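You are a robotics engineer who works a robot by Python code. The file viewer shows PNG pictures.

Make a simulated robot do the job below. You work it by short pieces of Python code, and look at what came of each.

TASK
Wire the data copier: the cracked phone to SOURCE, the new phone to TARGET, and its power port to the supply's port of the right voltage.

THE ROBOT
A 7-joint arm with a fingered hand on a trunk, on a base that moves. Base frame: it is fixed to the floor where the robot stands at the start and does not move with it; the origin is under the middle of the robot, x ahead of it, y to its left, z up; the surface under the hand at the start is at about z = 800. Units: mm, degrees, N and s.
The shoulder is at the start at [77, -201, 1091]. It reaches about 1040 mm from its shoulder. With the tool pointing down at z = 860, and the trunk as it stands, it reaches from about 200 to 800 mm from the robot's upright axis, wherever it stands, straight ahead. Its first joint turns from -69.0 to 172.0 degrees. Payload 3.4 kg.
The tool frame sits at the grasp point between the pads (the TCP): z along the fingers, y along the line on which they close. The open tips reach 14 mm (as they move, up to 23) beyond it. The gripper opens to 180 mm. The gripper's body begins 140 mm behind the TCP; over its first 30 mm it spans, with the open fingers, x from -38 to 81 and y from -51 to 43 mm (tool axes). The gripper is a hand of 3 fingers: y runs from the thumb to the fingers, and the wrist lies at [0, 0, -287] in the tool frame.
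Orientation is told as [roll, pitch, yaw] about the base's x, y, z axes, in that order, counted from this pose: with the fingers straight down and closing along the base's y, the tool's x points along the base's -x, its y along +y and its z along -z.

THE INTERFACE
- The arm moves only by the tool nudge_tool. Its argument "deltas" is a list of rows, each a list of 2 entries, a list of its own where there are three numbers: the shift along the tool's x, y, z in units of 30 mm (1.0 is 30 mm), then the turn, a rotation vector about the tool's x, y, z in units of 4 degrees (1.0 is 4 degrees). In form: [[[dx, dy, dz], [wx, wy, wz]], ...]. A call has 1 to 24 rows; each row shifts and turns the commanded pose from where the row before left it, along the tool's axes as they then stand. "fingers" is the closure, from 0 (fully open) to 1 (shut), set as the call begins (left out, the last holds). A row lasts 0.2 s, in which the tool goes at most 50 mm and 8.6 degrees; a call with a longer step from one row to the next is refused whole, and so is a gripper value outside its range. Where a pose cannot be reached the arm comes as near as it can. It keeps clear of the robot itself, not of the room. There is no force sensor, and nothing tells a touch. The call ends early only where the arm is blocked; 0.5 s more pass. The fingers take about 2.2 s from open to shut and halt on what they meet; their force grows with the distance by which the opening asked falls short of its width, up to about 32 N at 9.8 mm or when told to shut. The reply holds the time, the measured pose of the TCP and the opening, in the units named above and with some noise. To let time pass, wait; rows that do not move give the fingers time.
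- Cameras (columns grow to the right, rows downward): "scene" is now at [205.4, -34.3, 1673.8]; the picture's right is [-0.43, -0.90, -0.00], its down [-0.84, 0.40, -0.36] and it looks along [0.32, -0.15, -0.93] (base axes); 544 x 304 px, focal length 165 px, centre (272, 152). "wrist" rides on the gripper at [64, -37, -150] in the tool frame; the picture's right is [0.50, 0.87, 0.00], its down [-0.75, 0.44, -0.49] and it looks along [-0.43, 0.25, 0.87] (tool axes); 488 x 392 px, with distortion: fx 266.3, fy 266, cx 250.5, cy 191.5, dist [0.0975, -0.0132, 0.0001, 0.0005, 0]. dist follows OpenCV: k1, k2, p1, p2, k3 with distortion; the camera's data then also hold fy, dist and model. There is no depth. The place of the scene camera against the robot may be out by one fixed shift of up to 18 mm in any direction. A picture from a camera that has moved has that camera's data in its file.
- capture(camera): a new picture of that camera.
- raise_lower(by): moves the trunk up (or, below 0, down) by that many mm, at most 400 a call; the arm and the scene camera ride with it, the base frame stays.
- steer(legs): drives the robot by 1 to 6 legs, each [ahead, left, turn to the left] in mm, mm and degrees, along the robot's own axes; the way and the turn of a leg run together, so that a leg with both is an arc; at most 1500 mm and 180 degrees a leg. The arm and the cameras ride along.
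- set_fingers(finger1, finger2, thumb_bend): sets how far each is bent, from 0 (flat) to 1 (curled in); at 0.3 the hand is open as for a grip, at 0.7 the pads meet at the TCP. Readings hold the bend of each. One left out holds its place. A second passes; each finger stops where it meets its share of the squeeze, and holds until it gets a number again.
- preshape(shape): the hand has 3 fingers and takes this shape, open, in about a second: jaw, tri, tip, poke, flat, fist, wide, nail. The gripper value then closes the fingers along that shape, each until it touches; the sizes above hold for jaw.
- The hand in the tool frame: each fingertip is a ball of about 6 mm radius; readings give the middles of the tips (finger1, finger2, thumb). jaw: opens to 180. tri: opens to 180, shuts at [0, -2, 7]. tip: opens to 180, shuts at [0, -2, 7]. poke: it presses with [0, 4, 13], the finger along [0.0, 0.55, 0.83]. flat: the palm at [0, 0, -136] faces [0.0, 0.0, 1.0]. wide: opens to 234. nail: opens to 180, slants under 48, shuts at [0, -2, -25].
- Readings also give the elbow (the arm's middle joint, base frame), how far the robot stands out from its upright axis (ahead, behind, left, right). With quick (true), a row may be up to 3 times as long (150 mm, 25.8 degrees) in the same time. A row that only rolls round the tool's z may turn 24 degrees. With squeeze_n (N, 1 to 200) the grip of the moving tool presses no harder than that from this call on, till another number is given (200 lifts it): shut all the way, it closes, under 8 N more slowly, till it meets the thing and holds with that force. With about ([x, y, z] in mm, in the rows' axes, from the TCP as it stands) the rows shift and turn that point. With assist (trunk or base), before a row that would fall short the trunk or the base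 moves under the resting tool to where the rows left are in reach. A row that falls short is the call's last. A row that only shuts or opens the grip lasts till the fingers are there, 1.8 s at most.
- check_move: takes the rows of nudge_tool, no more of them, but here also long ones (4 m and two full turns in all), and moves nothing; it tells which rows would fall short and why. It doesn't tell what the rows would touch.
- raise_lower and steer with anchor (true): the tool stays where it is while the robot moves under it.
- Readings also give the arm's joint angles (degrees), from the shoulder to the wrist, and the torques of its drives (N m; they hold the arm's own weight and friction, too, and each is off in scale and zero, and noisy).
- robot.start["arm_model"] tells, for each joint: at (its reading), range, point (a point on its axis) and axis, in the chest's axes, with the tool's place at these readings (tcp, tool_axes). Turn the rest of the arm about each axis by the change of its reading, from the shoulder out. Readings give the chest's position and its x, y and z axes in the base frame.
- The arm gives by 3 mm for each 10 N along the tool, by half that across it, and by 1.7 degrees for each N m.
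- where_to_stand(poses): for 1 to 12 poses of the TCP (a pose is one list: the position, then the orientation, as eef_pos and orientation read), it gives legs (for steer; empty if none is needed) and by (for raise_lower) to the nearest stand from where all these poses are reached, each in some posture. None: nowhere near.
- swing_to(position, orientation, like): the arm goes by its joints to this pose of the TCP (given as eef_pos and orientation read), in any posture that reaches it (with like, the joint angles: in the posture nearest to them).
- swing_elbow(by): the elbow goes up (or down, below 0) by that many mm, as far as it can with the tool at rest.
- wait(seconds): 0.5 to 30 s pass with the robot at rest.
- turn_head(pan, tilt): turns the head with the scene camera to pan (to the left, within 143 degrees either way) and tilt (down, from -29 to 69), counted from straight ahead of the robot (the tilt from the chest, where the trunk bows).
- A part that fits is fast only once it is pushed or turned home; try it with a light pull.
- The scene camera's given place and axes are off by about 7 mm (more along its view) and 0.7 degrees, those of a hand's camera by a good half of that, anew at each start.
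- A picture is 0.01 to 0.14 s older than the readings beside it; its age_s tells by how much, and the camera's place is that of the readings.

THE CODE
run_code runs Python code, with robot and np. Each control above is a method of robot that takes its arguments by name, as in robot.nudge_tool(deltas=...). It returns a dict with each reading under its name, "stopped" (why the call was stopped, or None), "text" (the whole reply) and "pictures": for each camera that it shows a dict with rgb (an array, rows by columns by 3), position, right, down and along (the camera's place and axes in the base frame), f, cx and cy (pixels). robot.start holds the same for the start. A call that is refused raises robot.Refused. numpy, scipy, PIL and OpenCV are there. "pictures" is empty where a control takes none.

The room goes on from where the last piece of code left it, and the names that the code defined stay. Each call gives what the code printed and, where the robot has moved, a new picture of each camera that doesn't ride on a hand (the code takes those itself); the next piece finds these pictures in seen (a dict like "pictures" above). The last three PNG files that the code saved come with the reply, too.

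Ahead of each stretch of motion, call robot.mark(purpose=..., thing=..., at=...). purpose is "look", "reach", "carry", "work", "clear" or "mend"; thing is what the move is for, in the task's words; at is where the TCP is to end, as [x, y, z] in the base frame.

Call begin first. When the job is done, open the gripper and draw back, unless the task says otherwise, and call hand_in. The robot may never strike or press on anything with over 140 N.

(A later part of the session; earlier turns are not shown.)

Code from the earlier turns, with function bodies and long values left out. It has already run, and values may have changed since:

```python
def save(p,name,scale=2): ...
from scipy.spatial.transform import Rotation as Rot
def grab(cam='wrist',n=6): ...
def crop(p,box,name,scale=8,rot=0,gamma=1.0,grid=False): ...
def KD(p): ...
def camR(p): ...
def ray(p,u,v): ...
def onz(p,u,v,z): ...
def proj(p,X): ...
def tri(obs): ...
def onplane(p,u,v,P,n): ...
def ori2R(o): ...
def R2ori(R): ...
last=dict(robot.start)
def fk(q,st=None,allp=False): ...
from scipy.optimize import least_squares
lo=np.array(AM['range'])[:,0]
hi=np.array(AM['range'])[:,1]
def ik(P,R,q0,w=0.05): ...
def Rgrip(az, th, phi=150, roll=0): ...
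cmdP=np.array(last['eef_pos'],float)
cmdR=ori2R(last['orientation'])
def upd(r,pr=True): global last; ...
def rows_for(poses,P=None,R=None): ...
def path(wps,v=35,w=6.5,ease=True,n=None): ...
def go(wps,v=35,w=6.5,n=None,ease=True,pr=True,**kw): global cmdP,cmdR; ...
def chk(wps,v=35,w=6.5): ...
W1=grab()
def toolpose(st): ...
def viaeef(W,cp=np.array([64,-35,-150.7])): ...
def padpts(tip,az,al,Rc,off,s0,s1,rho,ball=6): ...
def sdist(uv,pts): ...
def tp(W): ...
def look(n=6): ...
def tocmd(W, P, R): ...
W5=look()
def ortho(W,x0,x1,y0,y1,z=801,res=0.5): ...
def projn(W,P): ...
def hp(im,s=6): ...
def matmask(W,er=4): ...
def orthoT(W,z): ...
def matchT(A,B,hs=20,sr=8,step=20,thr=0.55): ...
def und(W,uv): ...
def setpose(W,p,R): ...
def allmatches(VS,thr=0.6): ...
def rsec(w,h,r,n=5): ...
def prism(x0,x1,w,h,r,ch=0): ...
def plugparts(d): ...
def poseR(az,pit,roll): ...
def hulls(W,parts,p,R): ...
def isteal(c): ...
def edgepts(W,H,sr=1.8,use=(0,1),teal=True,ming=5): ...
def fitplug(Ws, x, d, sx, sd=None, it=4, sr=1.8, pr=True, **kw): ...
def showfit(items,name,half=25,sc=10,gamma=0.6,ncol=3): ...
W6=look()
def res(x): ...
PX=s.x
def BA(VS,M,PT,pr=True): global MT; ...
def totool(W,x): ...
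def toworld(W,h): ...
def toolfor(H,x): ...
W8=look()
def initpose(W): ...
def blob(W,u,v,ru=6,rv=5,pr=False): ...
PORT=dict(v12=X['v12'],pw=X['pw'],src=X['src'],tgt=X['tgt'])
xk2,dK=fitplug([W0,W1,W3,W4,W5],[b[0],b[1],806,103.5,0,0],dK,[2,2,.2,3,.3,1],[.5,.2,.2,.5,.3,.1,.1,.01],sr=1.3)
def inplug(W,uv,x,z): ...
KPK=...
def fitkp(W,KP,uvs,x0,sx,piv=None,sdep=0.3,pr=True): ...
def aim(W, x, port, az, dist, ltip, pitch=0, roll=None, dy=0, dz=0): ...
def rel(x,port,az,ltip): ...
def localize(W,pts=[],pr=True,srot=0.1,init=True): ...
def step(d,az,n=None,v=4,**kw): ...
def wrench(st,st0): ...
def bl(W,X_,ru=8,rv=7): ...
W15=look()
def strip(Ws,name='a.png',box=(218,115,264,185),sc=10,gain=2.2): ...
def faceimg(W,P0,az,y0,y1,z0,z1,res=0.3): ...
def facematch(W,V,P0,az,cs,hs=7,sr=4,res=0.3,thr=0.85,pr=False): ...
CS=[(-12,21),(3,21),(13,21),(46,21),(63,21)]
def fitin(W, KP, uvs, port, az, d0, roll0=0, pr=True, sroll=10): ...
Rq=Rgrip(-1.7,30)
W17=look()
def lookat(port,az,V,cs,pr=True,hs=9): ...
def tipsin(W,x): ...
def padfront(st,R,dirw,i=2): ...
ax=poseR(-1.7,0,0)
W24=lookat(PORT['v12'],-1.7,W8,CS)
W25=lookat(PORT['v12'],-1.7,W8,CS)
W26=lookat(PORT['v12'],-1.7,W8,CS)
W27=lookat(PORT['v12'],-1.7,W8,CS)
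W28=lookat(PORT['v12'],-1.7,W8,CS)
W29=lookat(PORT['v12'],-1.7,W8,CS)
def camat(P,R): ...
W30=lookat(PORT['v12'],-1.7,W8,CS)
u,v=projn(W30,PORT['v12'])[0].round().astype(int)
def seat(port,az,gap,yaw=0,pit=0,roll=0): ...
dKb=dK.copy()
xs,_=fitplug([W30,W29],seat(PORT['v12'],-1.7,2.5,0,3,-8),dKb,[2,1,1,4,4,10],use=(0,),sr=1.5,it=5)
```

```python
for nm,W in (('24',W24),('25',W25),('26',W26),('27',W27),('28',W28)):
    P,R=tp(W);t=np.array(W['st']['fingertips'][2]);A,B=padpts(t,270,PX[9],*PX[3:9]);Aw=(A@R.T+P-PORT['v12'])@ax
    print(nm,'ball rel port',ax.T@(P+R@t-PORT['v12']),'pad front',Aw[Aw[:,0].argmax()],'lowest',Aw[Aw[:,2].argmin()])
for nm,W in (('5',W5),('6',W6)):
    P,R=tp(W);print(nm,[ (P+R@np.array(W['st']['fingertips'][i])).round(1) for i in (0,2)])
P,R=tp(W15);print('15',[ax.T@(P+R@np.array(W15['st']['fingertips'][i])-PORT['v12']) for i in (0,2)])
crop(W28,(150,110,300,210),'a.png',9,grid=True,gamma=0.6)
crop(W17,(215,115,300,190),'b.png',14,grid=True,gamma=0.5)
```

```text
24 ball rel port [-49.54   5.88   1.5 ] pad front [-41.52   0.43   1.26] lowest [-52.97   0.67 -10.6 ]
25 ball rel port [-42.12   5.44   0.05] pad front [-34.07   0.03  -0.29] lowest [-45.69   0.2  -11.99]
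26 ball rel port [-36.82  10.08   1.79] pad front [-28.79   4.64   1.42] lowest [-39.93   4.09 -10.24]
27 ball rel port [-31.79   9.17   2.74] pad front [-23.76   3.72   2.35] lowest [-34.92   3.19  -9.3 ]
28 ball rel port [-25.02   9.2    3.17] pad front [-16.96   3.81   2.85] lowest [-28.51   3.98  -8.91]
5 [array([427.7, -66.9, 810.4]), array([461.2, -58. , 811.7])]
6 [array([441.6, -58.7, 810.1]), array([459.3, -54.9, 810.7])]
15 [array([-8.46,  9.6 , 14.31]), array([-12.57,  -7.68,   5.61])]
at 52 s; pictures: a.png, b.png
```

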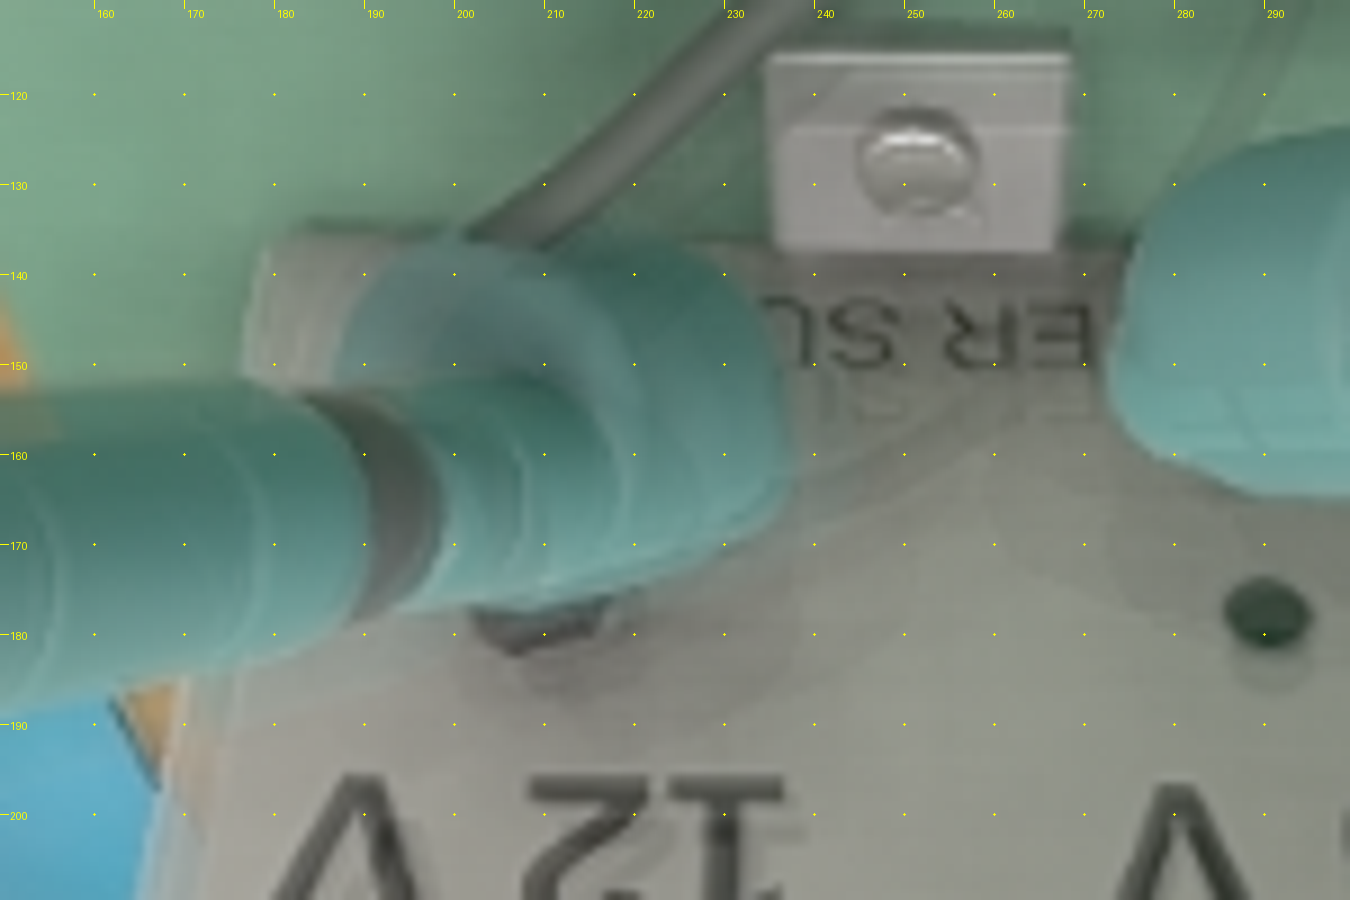

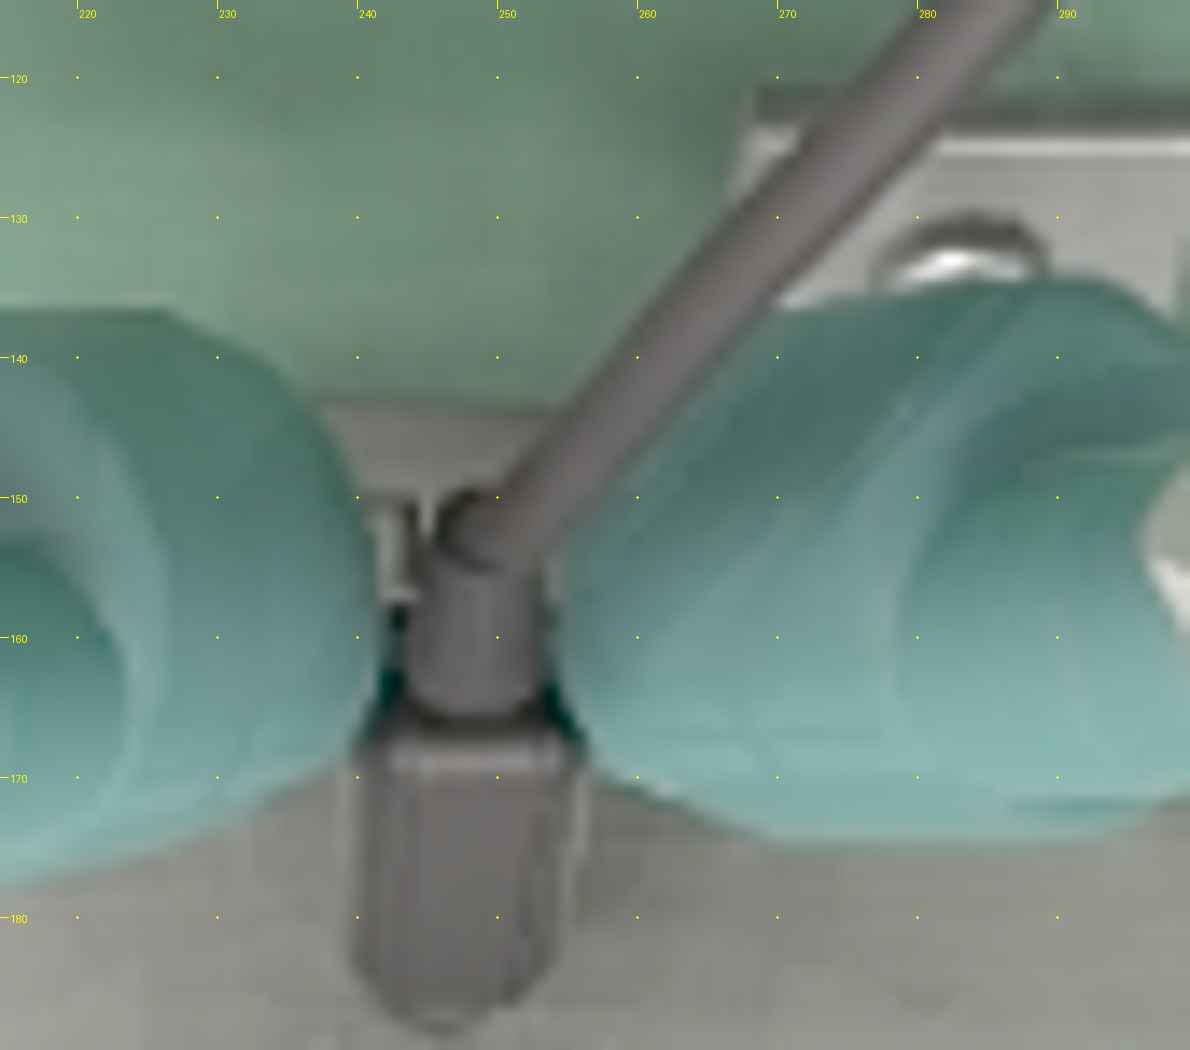

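```python
robot.mark(purpose='mend',thing='power cable plug',at=[625,-260,850])
MID=np.array([4.2,-2.6,7.8])
G=PORT['v12']+ax@[-29.5,-0.8,0.3]
T1=tocmd(W30,G-Rq@MID,Rq)
go([(T1[0]+[-6,0,22],Rgrip(5,29)),T1],v=15)
st0=last
W31=lookat(PORT['v12'],-1.7,W8,CS)
def tipsport(W,port,az):
    P,R=tp(W);o=[poseR(az,0,0).T@(P+R@np.array(W['st']['fingertips'][i])-port) for i in(0,2)];print('tips rel port',o);return o
tipsport(W31,PORT['v12'],-1.7)
P,R=tp(W31);print('mid',ax.T@(P+R@MID-PORT['v12']))
strip([W31],box=(200,120,290,205),sc=13)
```

```text
t 54.9 stop None P [ 625.1 -261.3  848.8] dP [-0.99  0.56  1.51] dR [-0.23  0.12 -0.07] q [73.5, 61.6, -51.8, 114.7, -118.7, 87.7, 166.1] bend [0.62, 0.22, 0.66] tips [[21.3, 11.9, 7.6], [-92.1, 53.9, 2.6], [0.5, -21.0, 9.9]]
loc n 39 [-0.11  0.1   0.34  0.04 -0.06 -0.02] mat res 0.21 pt res [[-0.0, -0.08], [0.05, 0.08], [-0.02, 0.12], [-0.03, 0.01], [-0.03, -0.0]] vs cmd [-4.47  1.67  3.11]
port px [249.47 186.81]
tips rel port [array([-36.98,  19.65,  -3.07]), array([-34.41, -19.24,  -4.13])]
mid [-30.29  -1.43   0.61]
at 55 s; pictures: scene, a.png
```

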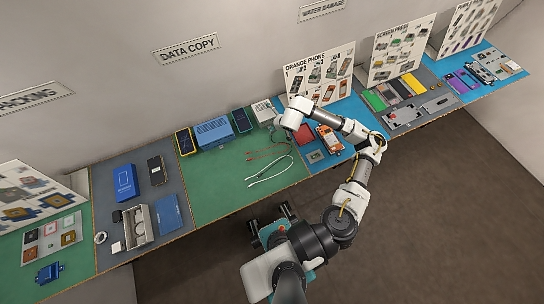

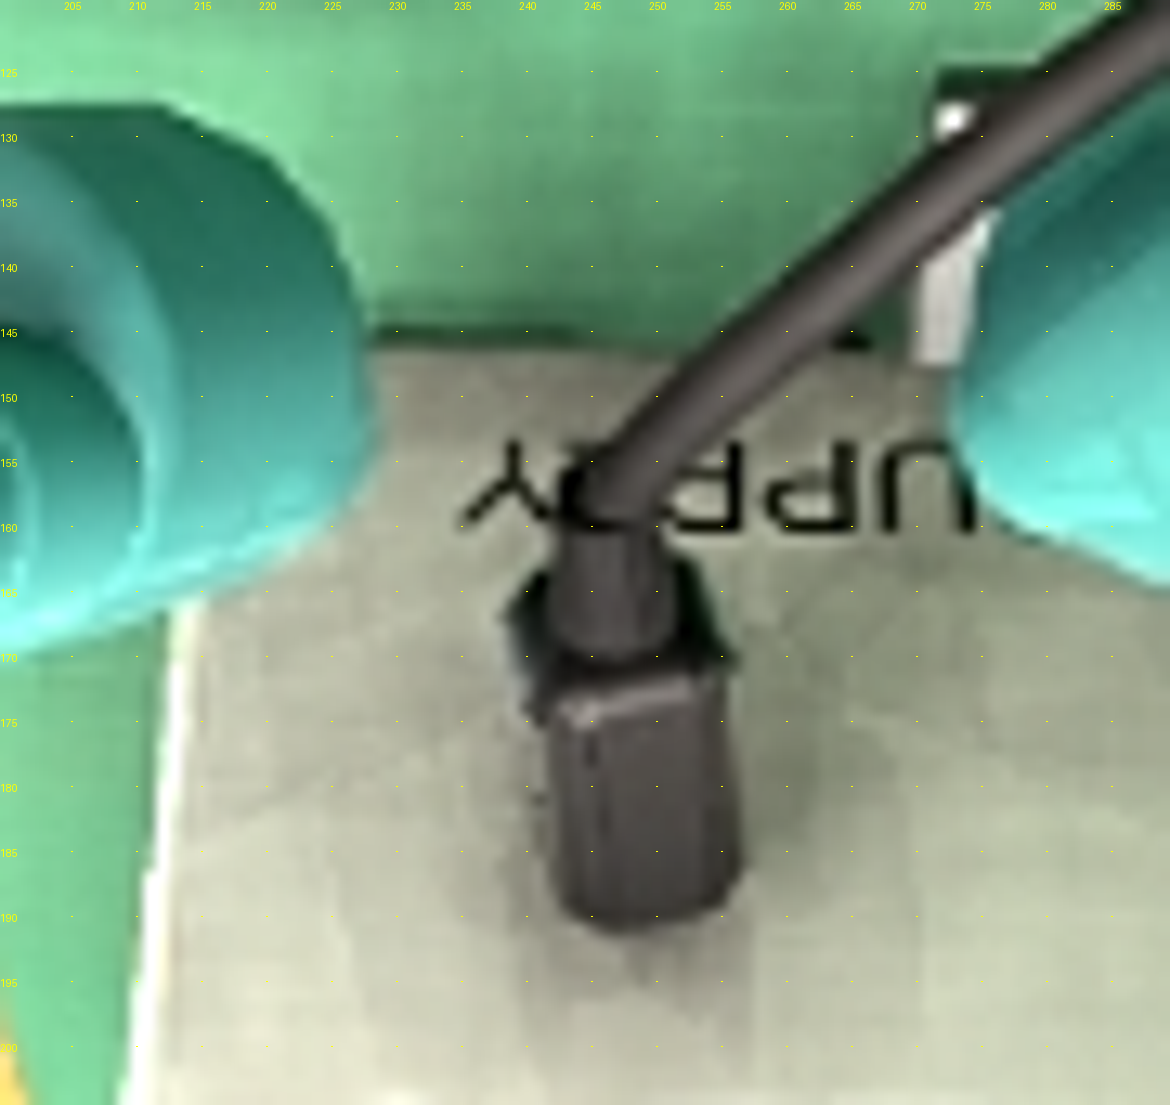

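```python
fitin(W31,KPK,[(249.8,190.4),(247.8,173.3),(246.3,157.3),None],PORT['v12'],-1.7,2,roll0=-14,sroll=4)
r=robot.set_fingers(finger1=0.70,thumb_bend=0.70);upd(r);print('F',wrench(last,st0))
W32=lookat(PORT['v12'],-1.7,W8,CS);tipsport(W32,PORT['v12'],-1.7)
robot.mark(purpose='work',thing='power cable plug into the supply 12 V port',at=(cmdP+ax@[12,0,0]).tolist())
step([7,0.8,0.4],-1.7,n=3);print('F',wrench(last,st0))
W33=lookat(PORT['v12'],-1.7,W8,CS);tipsport(W33,PORT['v12'],-1.7)
strip([W32,W33],box=(220,135,280,200),sc=13)
```

```text
gap,yaw,pitch,roll,dy,dz [ 3.35  3.35 -0.76 -7.25 -0.13  0.02] res [ 0.05  0.01  0.24 -0.1  -0.16  0.07]
t 56.2 stop None P [ 621.9 -260.6  849.7] dP [-4.19  1.26  2.41] dR [-0.25  0.25 -0.11] q [73.5, 61.7, -51.7, 114.9, -118.5, 87.8, 166.2] bend [0.69, 0.22, 0.7] tips [[6.6, 4.2, 7.4], [-92.1, 53.9, 2.6], [-0.4, -6.3, 9.0]]
F [ 2.23 -0.66  2.73]
loc n 41 [ 0.36  0.28 -0.29  0.04 -0.01  0.02] mat res 0.18 pt res [[0.12, -0.14], [0.04, 0.08], [-0.02, 0.13], [-0.04, -0.07], [-0.05, 0.02]] vs cmd [-6.59  1.68  3.2 ]
port px [249.57 188.41]
tips rel port [array([-31.51,   5.6 ,   1.66]), array([-29.99,  -7.  ,   0.75])]
t 57.4 stop None P [ 625.5 -260.4  847.3] dP [-7.61  0.87 -0.39] dR [-0.22  0.6   0.  ] q [73.6, 61.0, -51.9, 113.9, -118.5, 88.1, 165.7] bend [0.69, 0.22, 0.69] tips [[7.8, 5.5, 7.4], [-92.1, 53.9, 2.6], [0.0, -6.9, 6.1]]
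F [11.85  0.96  3.83]
loc n 36 [-0.32 -0.62  0.63  0.06  0.04  0.03] mat res 0.15 pt res [[-0.1, -0.07], [0.09, 0.06], [-0.0, 0.06], [-0.05, -0.03], [-0.03, 0.04]] vs cmd [-9.8   1.31  1.81]
port px [248.92 187.04]
tips rel port [array([-28.13,   7.68,   0.48]), array([-28.21,  -6.95,   1.94])]
at 58 s; pictures: scene, a.png
```

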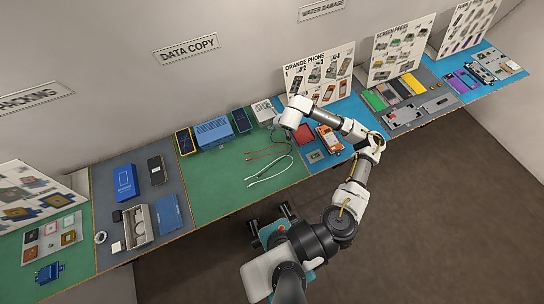

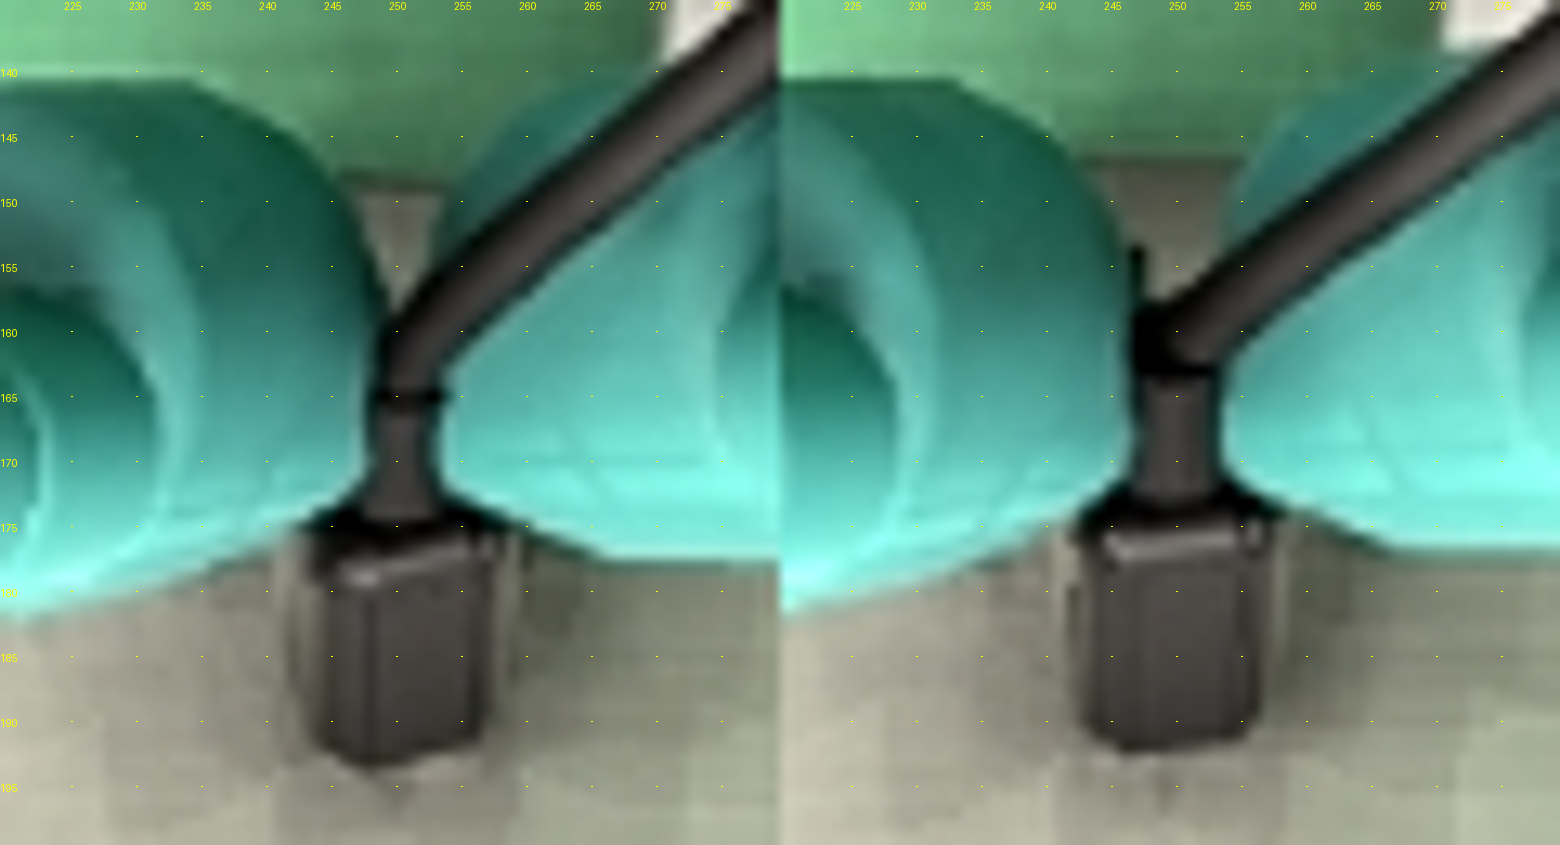

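```python
fitin(W32,KPK,[(251,192.9),(251,178),None,None],PORT['v12'],-1.7,2,roll0=-14,sroll=4)
fitin(W33,KPK,[(249.8,192.2),(249.8,176.2),(249.8,160.6),None],PORT['v12'],-1.7,2,roll0=-7,sroll=4)
step([6,-0.2,-0.5],-1.7,n=3);print('F',wrench(last,st0))
W34=lookat(PORT['v12'],-1.7,W8,CS);tipsport(W34,PORT['v12'],-1.7)
strip([W33,W34],box=(220,135,280,200),sc=13)
```

```text
gap,yaw,pitch,roll,dy,dz [  2.33   0.55  -4.32 -13.73  -0.01  -0.  ] res [ 0.01  0.01  0.   -0.01]
gap,yaw,pitch,roll,dy,dz [ 1.47 -0.28 -3.2  -5.17  0.1   0.  ] res [-0.19  0.02  0.25 -0.05 -0.16  0.03]
t 58.8 stop None P [ 636.1 -261.6  847.8] dP [-3.    0.04  0.61] dR [-0.2   0.47 -0.25] q [73.7, 60.4, -51.8, 112.4, -118.9, 87.7, 164.8] bend [0.68, 0.22, 0.69] tips [[5.0, 12.6, 8.4], [-92.1, 53.9, 2.6], [-0.2, -7.3, 6.6]]
F [6.33 3.56 4.06]
loc n 23 [-0.79 -0.39  0.46 -0.03 -0.06  0.11] mat res 0.22 pt res [[-0.04, -0.11], [0.08, 0.06], [-0.0, 0.09], [-0.07, -0.03]] vs cmd [-7.22 -0.05  1.91]
port px [251.25 180.63]
tips rel port [array([-13.77,  10.97,   2.17]), array([-19.35,  -8.88,   1.1 ])]
at 59 s; pictures: scene, a.png
```

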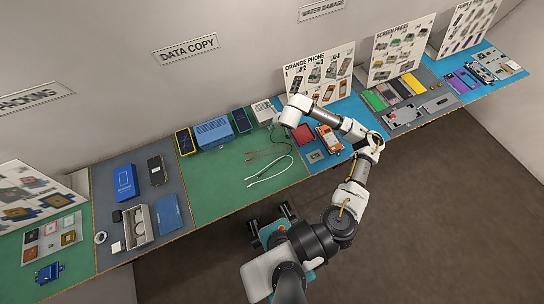

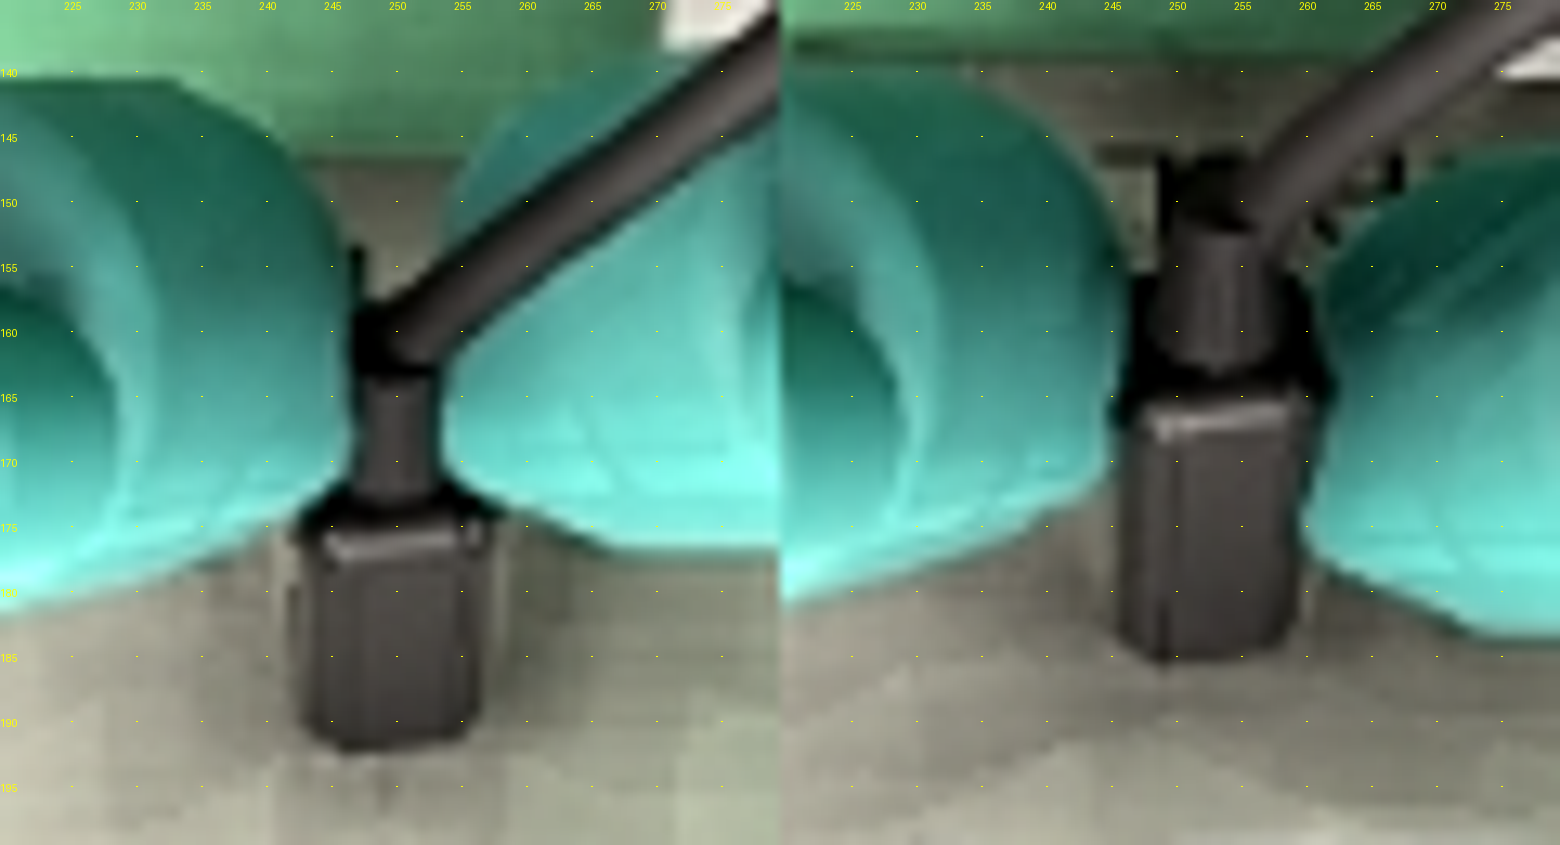

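```python
fitin(W34,KPK,[(252.3,185.2),(252.7,166.5),(253.2,149.7),None],PORT['v12'],-1.7,2,roll0=-7,sroll=4)
robot.mark(purpose='clear',thing='power cable plug',at=[588,-272,865])
r=robot.set_fingers(finger1=0.65,thumb_bend=0.65);upd(r)
go([(cmdP+[-8,0,22],cmdR),W30['cmd']])
W35=lookat(PORT['v12'],-1.7,W8,CS)
xs2,_=fitplug([W35],seat(PORT['v12'],-1.7,2,0,0,-10),dKb,[2,.3,.3,4,4,10],use=(0,),sr=1.8,it=6);print(ax.T@(xs2[:3]-PORT['v12']))
xs1,_=fitplug([W30],xs*[0,0,0,1,1,1]+np.r_[PORT['v12']-ax[:,0]*2.3,0,0,0],dKb,[2,.3,.3,4,4,10],use=(0,),sr=1.8,it=6);print(ax.T@(xs1[:3]-PORT['v12']))
showfit([(W30,xs1,dKb),(W35,xs2,dKb)],'a.png',half=22,sc=16)
strip([W30,W35],'b.png',box=(175,165,230,210),sc=14)
```

```text
gap,yaw,pitch,roll,dy,dz [ 2.28 -0.85 -1.46 -4.41  0.15 -0.01] res [-0.27 -0.02  0.35  0.14 -0.22 -0.11]
t 59.8 stop None P [ 637.  -259.7  848.4] dP [-2.1   1.94  1.21] dR [-0.21 -0.02 -0.12] q [73.7, 60.3, -51.8, 112.5, -119.1, 87.3, 165.0] bend [0.65, 0.22, 0.65] tips [[14.9, 9.6, 8.4], [-92.1, 53.9, 2.6], [0.6, -17.9, 6.9]]
t 62.6 stop None P [ 587.6 -272.6  865.4] dP [-1.98  2.38  1.31] dR [ 0.14 -0.04  0.02] q [72.8, 65.3, -48.6, 99.4, -90.3, 88.8, 94.8] bend [0.65, 0.22, 0.65] tips [[14.8, 8.9, 6.8], [-92.1, 53.9, 2.6], [0.6, -17.9, 6.9]]
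loc n 277 [-0.53 -0.12 -0.08 -0.05 -0.07 -0.01] mat res 0.07 pt res [[-0.1, -0.27], [-0.0, 0.03], [-0.02, 0.01], [0.12, -0.04], [0.16, 0.09]] vs cmd [-3.16  1.73  2.72]
port px [190.81 192.55]
pose [ 650.15 -259.23  840.8    -5.81    1.19  -13.56] dims [20.27 10.05 10.    2.22  0.7   5.28  5.3   2.65] n [78] rms 0.29
[-1.43  0.56  0.23]
pose [ 649.27 -259.72  840.63    1.15    1.9   -20.96] dims [20.27 10.05 10.    2.22  0.7   5.28  5.3   2.65] n [77] rms 0.33
[-2.29  0.05  0.06]
at 63 s; pictures: scene, a.png, b.png
```

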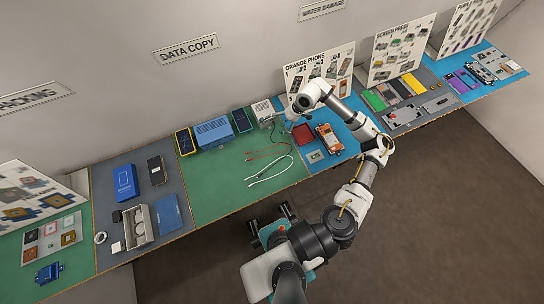

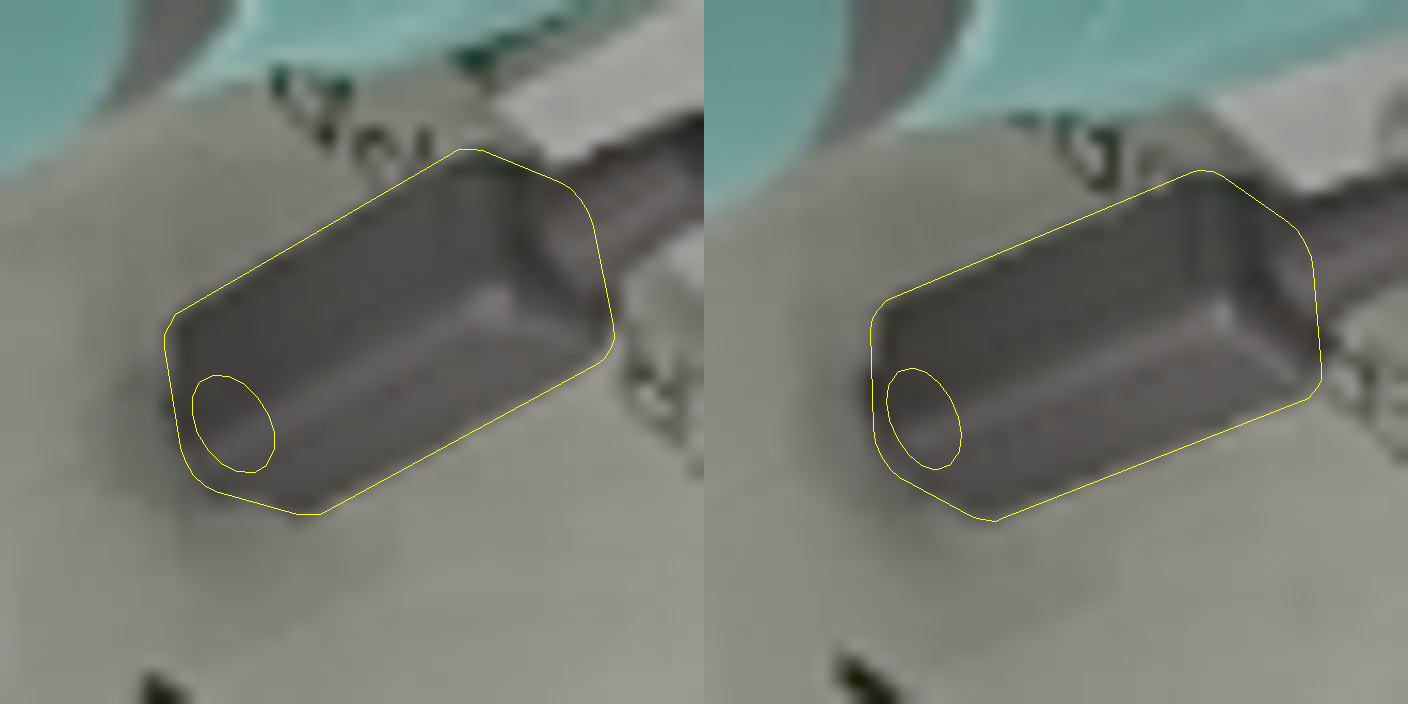

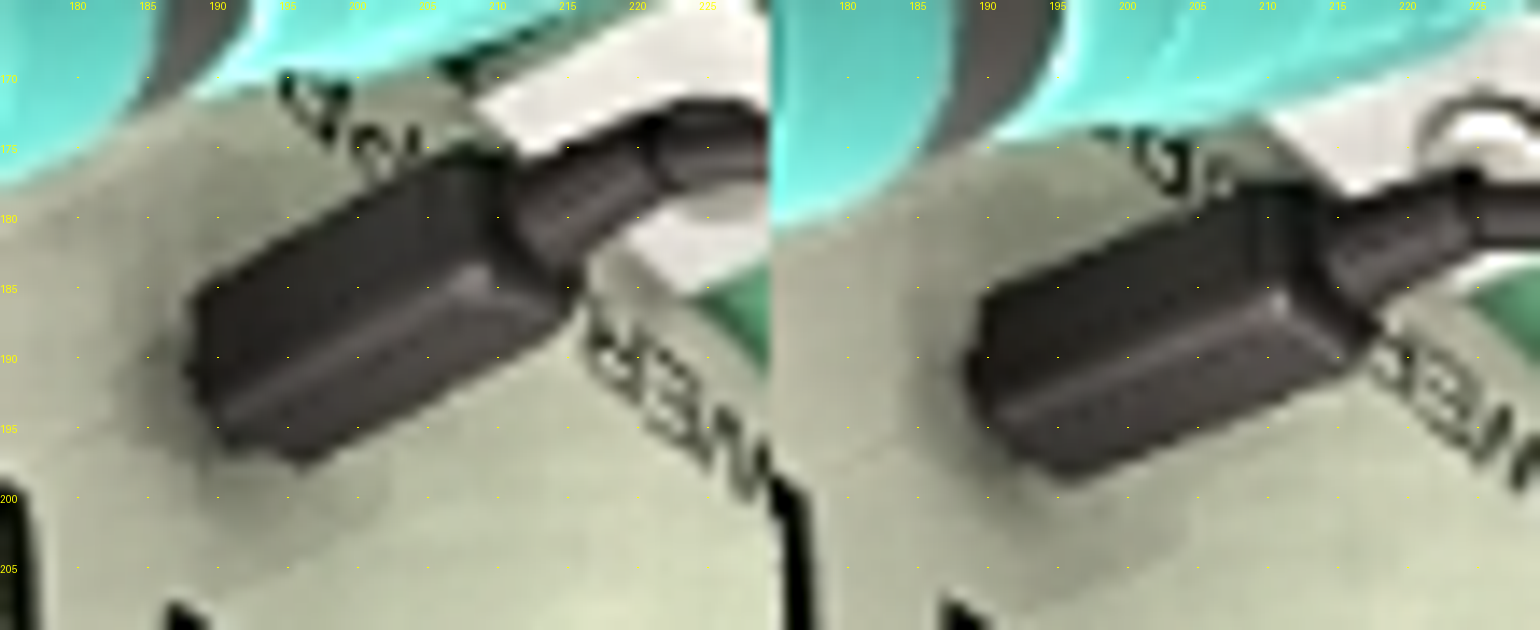

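```python
def stbase(bx,by,h,dz=0):
    Rz=Rot.from_euler('z',h,degrees=True).as_matrix();st=dict(last)
    st['chest position']=Rz@np.array([59,-5,1098+dz])+[bx,by,0];st['chest axes']=(Rz@np.array(last['chest axes']).T).T;return st
def ikm(P,R,st,q0):
    mid=(lo+hi)/2;hf=(hi-lo)/2
    def f(q):
        p,r=fk(q,st); return np.r_[p-P,200*Rot.from_matrix(r@R.T).as_rotvec(),3*((q-mid)/hf)**6]
    s=least_squares(f,np.clip(q0,lo+1,hi-1),bounds=(lo,hi),max_nfev=40); return s.x,np.linalg.norm(s.fun[:6]),np.minimum(s.x-lo,hi-s.x).min()
TP=[('k1',(402,-60,817),104),('wA',(377,0,817),97),('rC',(553,-50,817),80),('pw0',(580,4,875),-2),('pw',(645,4,850),-2),('teal',(640,-100,850),-2),('tgt0',(590,128,870),-2),('yel0',(590,232,870),-2),('yel',(655,232,850),-2)]
q0=np.array([75,60,-50,112,-110,88,140.])
for b in [(0,0,0),(0,200,0),(0,300,0),(0,200,-15),(0,300,-15),(0,350,-25),(0,250,-25),(0,150,-25)]:
    st=stbase(*b);o=[]
    for nm,P,az in TP:
        q,e,m=ikm(np.array(P,float),Rgrip(az,30),st,q0);o.append('%s %d(q7 %d)%s'%(nm,m,q[6],'' if e<1 else ' X%d'%e))
    print(b,' | '.join(o))
print(last['stands out'],last['robot x, y, heading'])
```

```text
(0, 0, 0) k1 22(q7 72) | wA 16(q7 93) | rC 39(q7 87) | pw0 0(q7 171) X29 | pw 0(q7 171) | teal 2(q7 169) | tgt0 0(q7 171) X32 | yel0 0(q7 171) X23 | yel 0(q7 171) X37
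(0, 200, 0) k1 31(q7 37) | wA 20(q7 54) | rC 41(q7 59) | pw0 1(q7 170) | pw 9(q7 162) | teal 18(q7 153) | tgt0 0(q7 171) X11 | yel0 0(q7 171) X27 | yel 0(q7 171)
(0, 300, 0) k1 36(q7 18) | wA 28(q7 31) | rC 38(q7 44) | pw0 13(q7 158) | pw 18(q7 153) | teal 29(q7 142) | tgt0 0(q7 171) | yel0 0(q7 171) X12 | yel 2(q7 169)
(0, 200, -15) k1 36(q7 38) | wA 28(q7 56) | rC 39(q7 58) | pw0 5(q7 166) | pw 12(q7 159) | teal 20(q7 151) | tgt0 0(q7 171) | yel0 0(q7 171) X4 | yel 1(q7 170)
(0, 300, -15) k1 30(q7 23) | wA 36(q7 39) | rC 37(q7 43) | pw0 15(q7 156) | pw 20(q7 151) | teal 30(q7 141) | tgt0 5(q7 166) | yel0 0(q7 171) | yel 6(q7 165)
(0, 350, -25) k1 28(q7 14) | wA 34(q7 30) | rC 34(q7 33) | pw0 22(q7 149) | pw 27(q7 144) | teal 37(q7 134) | tgt0 12(q7 159) | yel0 5(q7 166) | yel 11(q7 160)
(0, 250, -25) k1 34(q7 28) | wA 38(q7 46) | rC 40(q7 46) | pw0 13(q7 158) | pw 13(q7 158) | teal 27(q7 144) | tgt0 5(q7 166) | yel0 0(q7 171) | yel 5(q7 166)
(0, 150, -25) k1 39(q7 43) | wA 32(q7 61) | rC 43(q7 60) | pw0 5(q7 166) | pw 12(q7 159) | teal 19(q7 152) | tgt0 0(q7 171) | yel0 0(q7 171) | yel 0(q7 171)
[656.0, 256.0, 239.0, 627.0] [1.1, 1.0, -0.0]
at 63 s; pictures: none, as the robot has not moved
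```

```python
S2=grab('scene',4);crop(S2,(60,150,400,304),'a.png',4,grid=20,gamma=0.6)
for uv in [(133,266),(136,300),(250,220),(285,202),(257,248),(310,275)]: print(uv,onz(S2,*uv,0),onz(S2,*uv,100))
st=stbase(0,360,-25)
for nm,P,az in TP:
    q,e,m=ikm(np.array(P,float),Rgrip(az,30),st,q0);print(nm,q.round(),fk(q,st,True)[2][3].round())
```

```text
(133, 266) [ 342.6  1226.84    0.  ] [ 333.99 1151.58  100.  ]
(136, 300) [  90.69 1241.      0.  ] [  97.08 1164.9   100.  ]
(250, 220) [250.86 172.85   0.  ] [247.71 160.34 100.  ]
(285, 202) [ 255.19 -197.98    0.  ] [ 251.78 -188.4   100.  ]
(257, 248) [ 11.09 205.05   0.  ] [ 22.22 190.63 100.  ]
(310, 275) [-363.97 -120.99    0.  ] [-330.51 -116.01  100.  ]
k1 [ 103.   55. -104.   81.  -57.   87.   13.] [  81. -227. 1099.]
wA [ 99.  60. -96.  95. -62.  81.  29.] [  49. -234. 1083.]
rC [ 96.  40. -92.  61. -61.  82.  32.] [ 170. -190. 1068.]
pw0 [  79.   39.  -54.  101. -118.   88.  148.] [ 162. -182.  998.]
pw [  81.   32.  -57.   88. -121.   83.  144.] [ 201. -156.  996.]
teal [  88.   42.  -68.   80. -108.   72.  133.] [ 158. -194. 1040.]
tgt0 [  78.   24.  -54.  104. -127.   97.  160.] [ 237. -118.  974.]
yel0 [  76.   10.  -54.  104. -136.  105.  166.] [290. -40. 953.]
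yel [  77.    6.  -55.   91. -138.   97.  160.] [303. -19. 958.]
at 63 s; pictures: a.png
```

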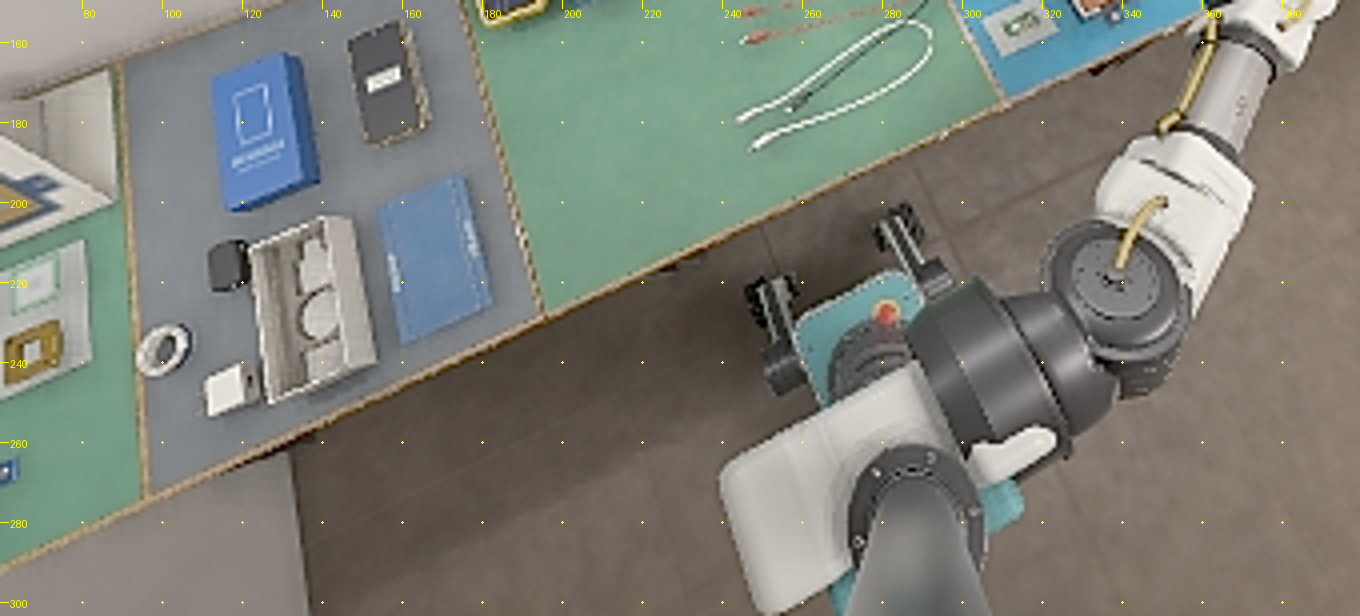

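```python
crop(S2,(190,180,300,260),'a.png',12,grid=10,gamma=0.5)
for uv in [(228,217),(135,259),(335,167)]: print(uv,onz(S2,*uv,0),onz(S2,*uv,300),onz(S2,*uv,700))
crop(W1,(380,0,488,200),'b.png',5,grid=20,gamma=0.5)
for b in [(-40,360,-25),(-60,330,-25),(-60,400,-15),(-60,420,-10),(-80,350,-20)]:
    st=stbase(*b);o=[]
    for nm,P,az in TP:
        q,e,m=ikm(np.array(P,float),Rgrip(az,30),st,q0);o.append('%s %d(q4 %d)%s'%(nm,m,q[3],'' if e<1 else ' X%d'%e))
    print(b,' | '.join(o))
```

```text
(228, 217) [364.04 351.04   0.  ] [334.38 281.7  300.  ] [294.84 189.24 700.  ]
(135, 259) [ 388.64 1202.96    0.  ] [354.59 981.46 300.  ] [309.19 686.13 700.  ]
(335, 167) [ 345.53 -831.71    0.  ] [ 319.18 -689.81  300.  ] [ 284.05 -500.6   700.  ]
(-40, 360, -25) k1 27(q4 72) | wA 33(q4 88) | rC 32(q4 50) | pw0 26(q4 93) | pw 30(q4 79) | teal 41(q4 70) | tgt0 16(q4 96) | yel0 9(q4 95) | yel 12(q4 80)
(-60, 330, -25) k1 28(q4 72) | wA 34(q4 87) | rC 33(q4 48) | pw0 24(q4 90) | pw 29(q4 76) | teal 39(q4 68) | tgt0 14(q4 92) | yel0 9(q4 90) | yel 5(q4 72)
(-60, 400, -15) k1 24(q4 69) | wA 30(q4 86) | rC 28(q4 47) | pw0 29(q4 93) | pw 33(q4 80) | teal 45(q4 70) | tgt0 18(q4 98) | yel0 10(q4 99) | yel 15(q4 86)
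(-60, 420, -10) k1 22(q4 69) | wA 29(q4 86) | rC 29(q4 48) | pw0 30(q4 95) | pw 34(q4 82) | teal 46(q4 71) | tgt0 18(q4 101) | yel0 10(q4 103) | yel 16(q4 90)
(-80, 350, -20) k1 26(q4 69) | wA 33(q4 85) | rC 31(q4 44) | pw0 26(q4 89) | pw 31(q4 74) | teal 42(q4 66) | tgt0 17(q4 91) | yel0 10(q4 90) | yel 15(q4 75)
at 63 s; pictures: a.png, b.png
```

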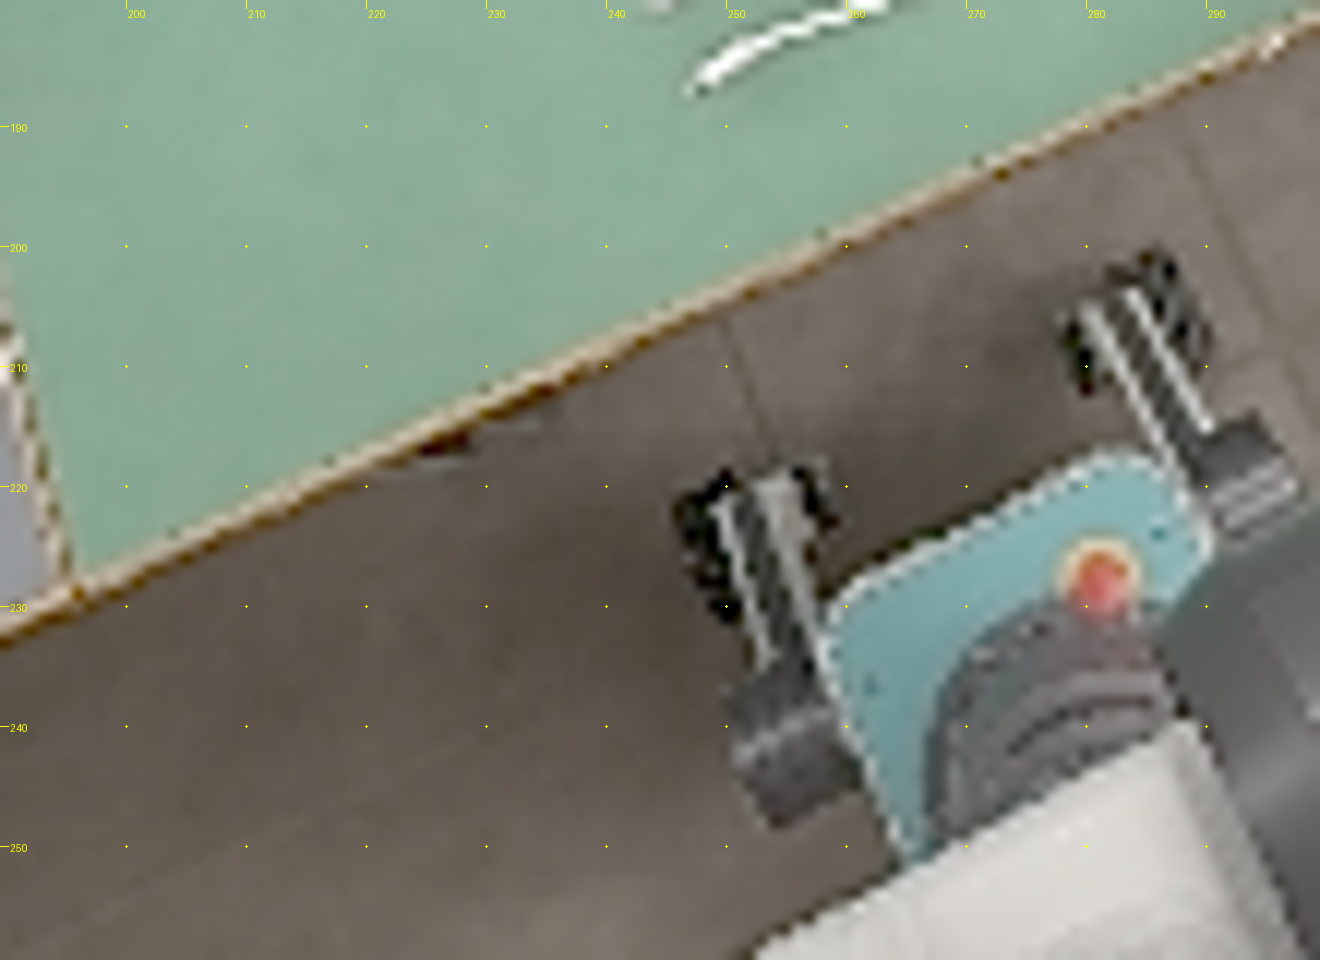

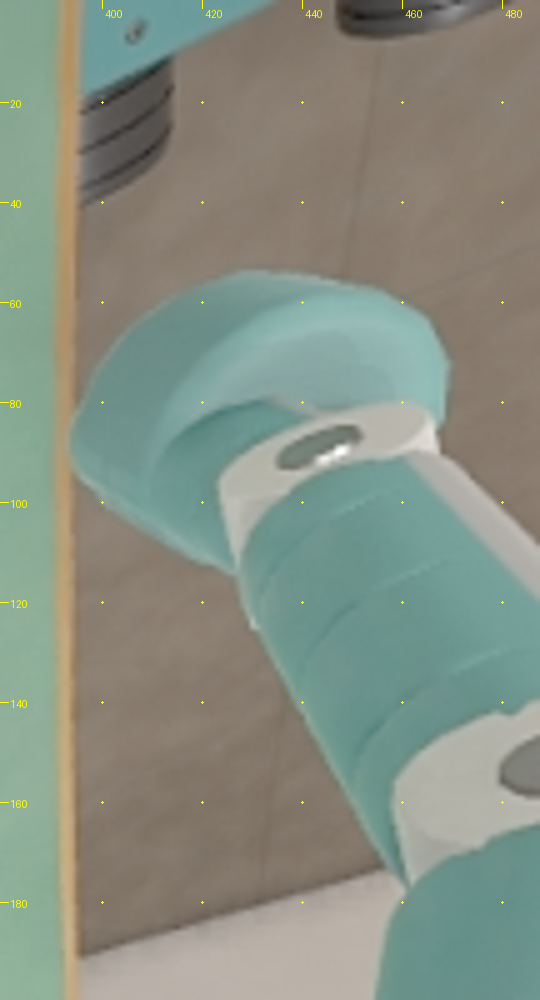

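```python
robot.mark(purpose='look',thing='floor to the left',at=list(map(float,cmdP)))
r=robot.turn_head(pan=100,tilt=68);upd(r)
S3=grab('scene',3);crop(S3,(0,0,544,304),'a.png',3,gamma=0.7)
print(projn(S3,[[-330,640,0],[260,640,0],[-330,200,0]]))
```

```text
t 65.1 stop None P [ 587.5 -272.7  865. ] dP [-2.08  2.28  0.91] dR [ 0.1   0.05 -0.08] q [72.7, 65.4, -48.6, 99.5, -90.4, 88.7, 94.9] bend [0.65, 0.22, 0.65] tips [[14.8, 8.9, 6.8], [-92.1, 53.9, 2.6], [0.6, -17.9, 6.9]]
[[240.49 155.14]
 [294.23 164.09]
 [229.58 195.87]]
at 65 s; pictures: scene, a.png
```

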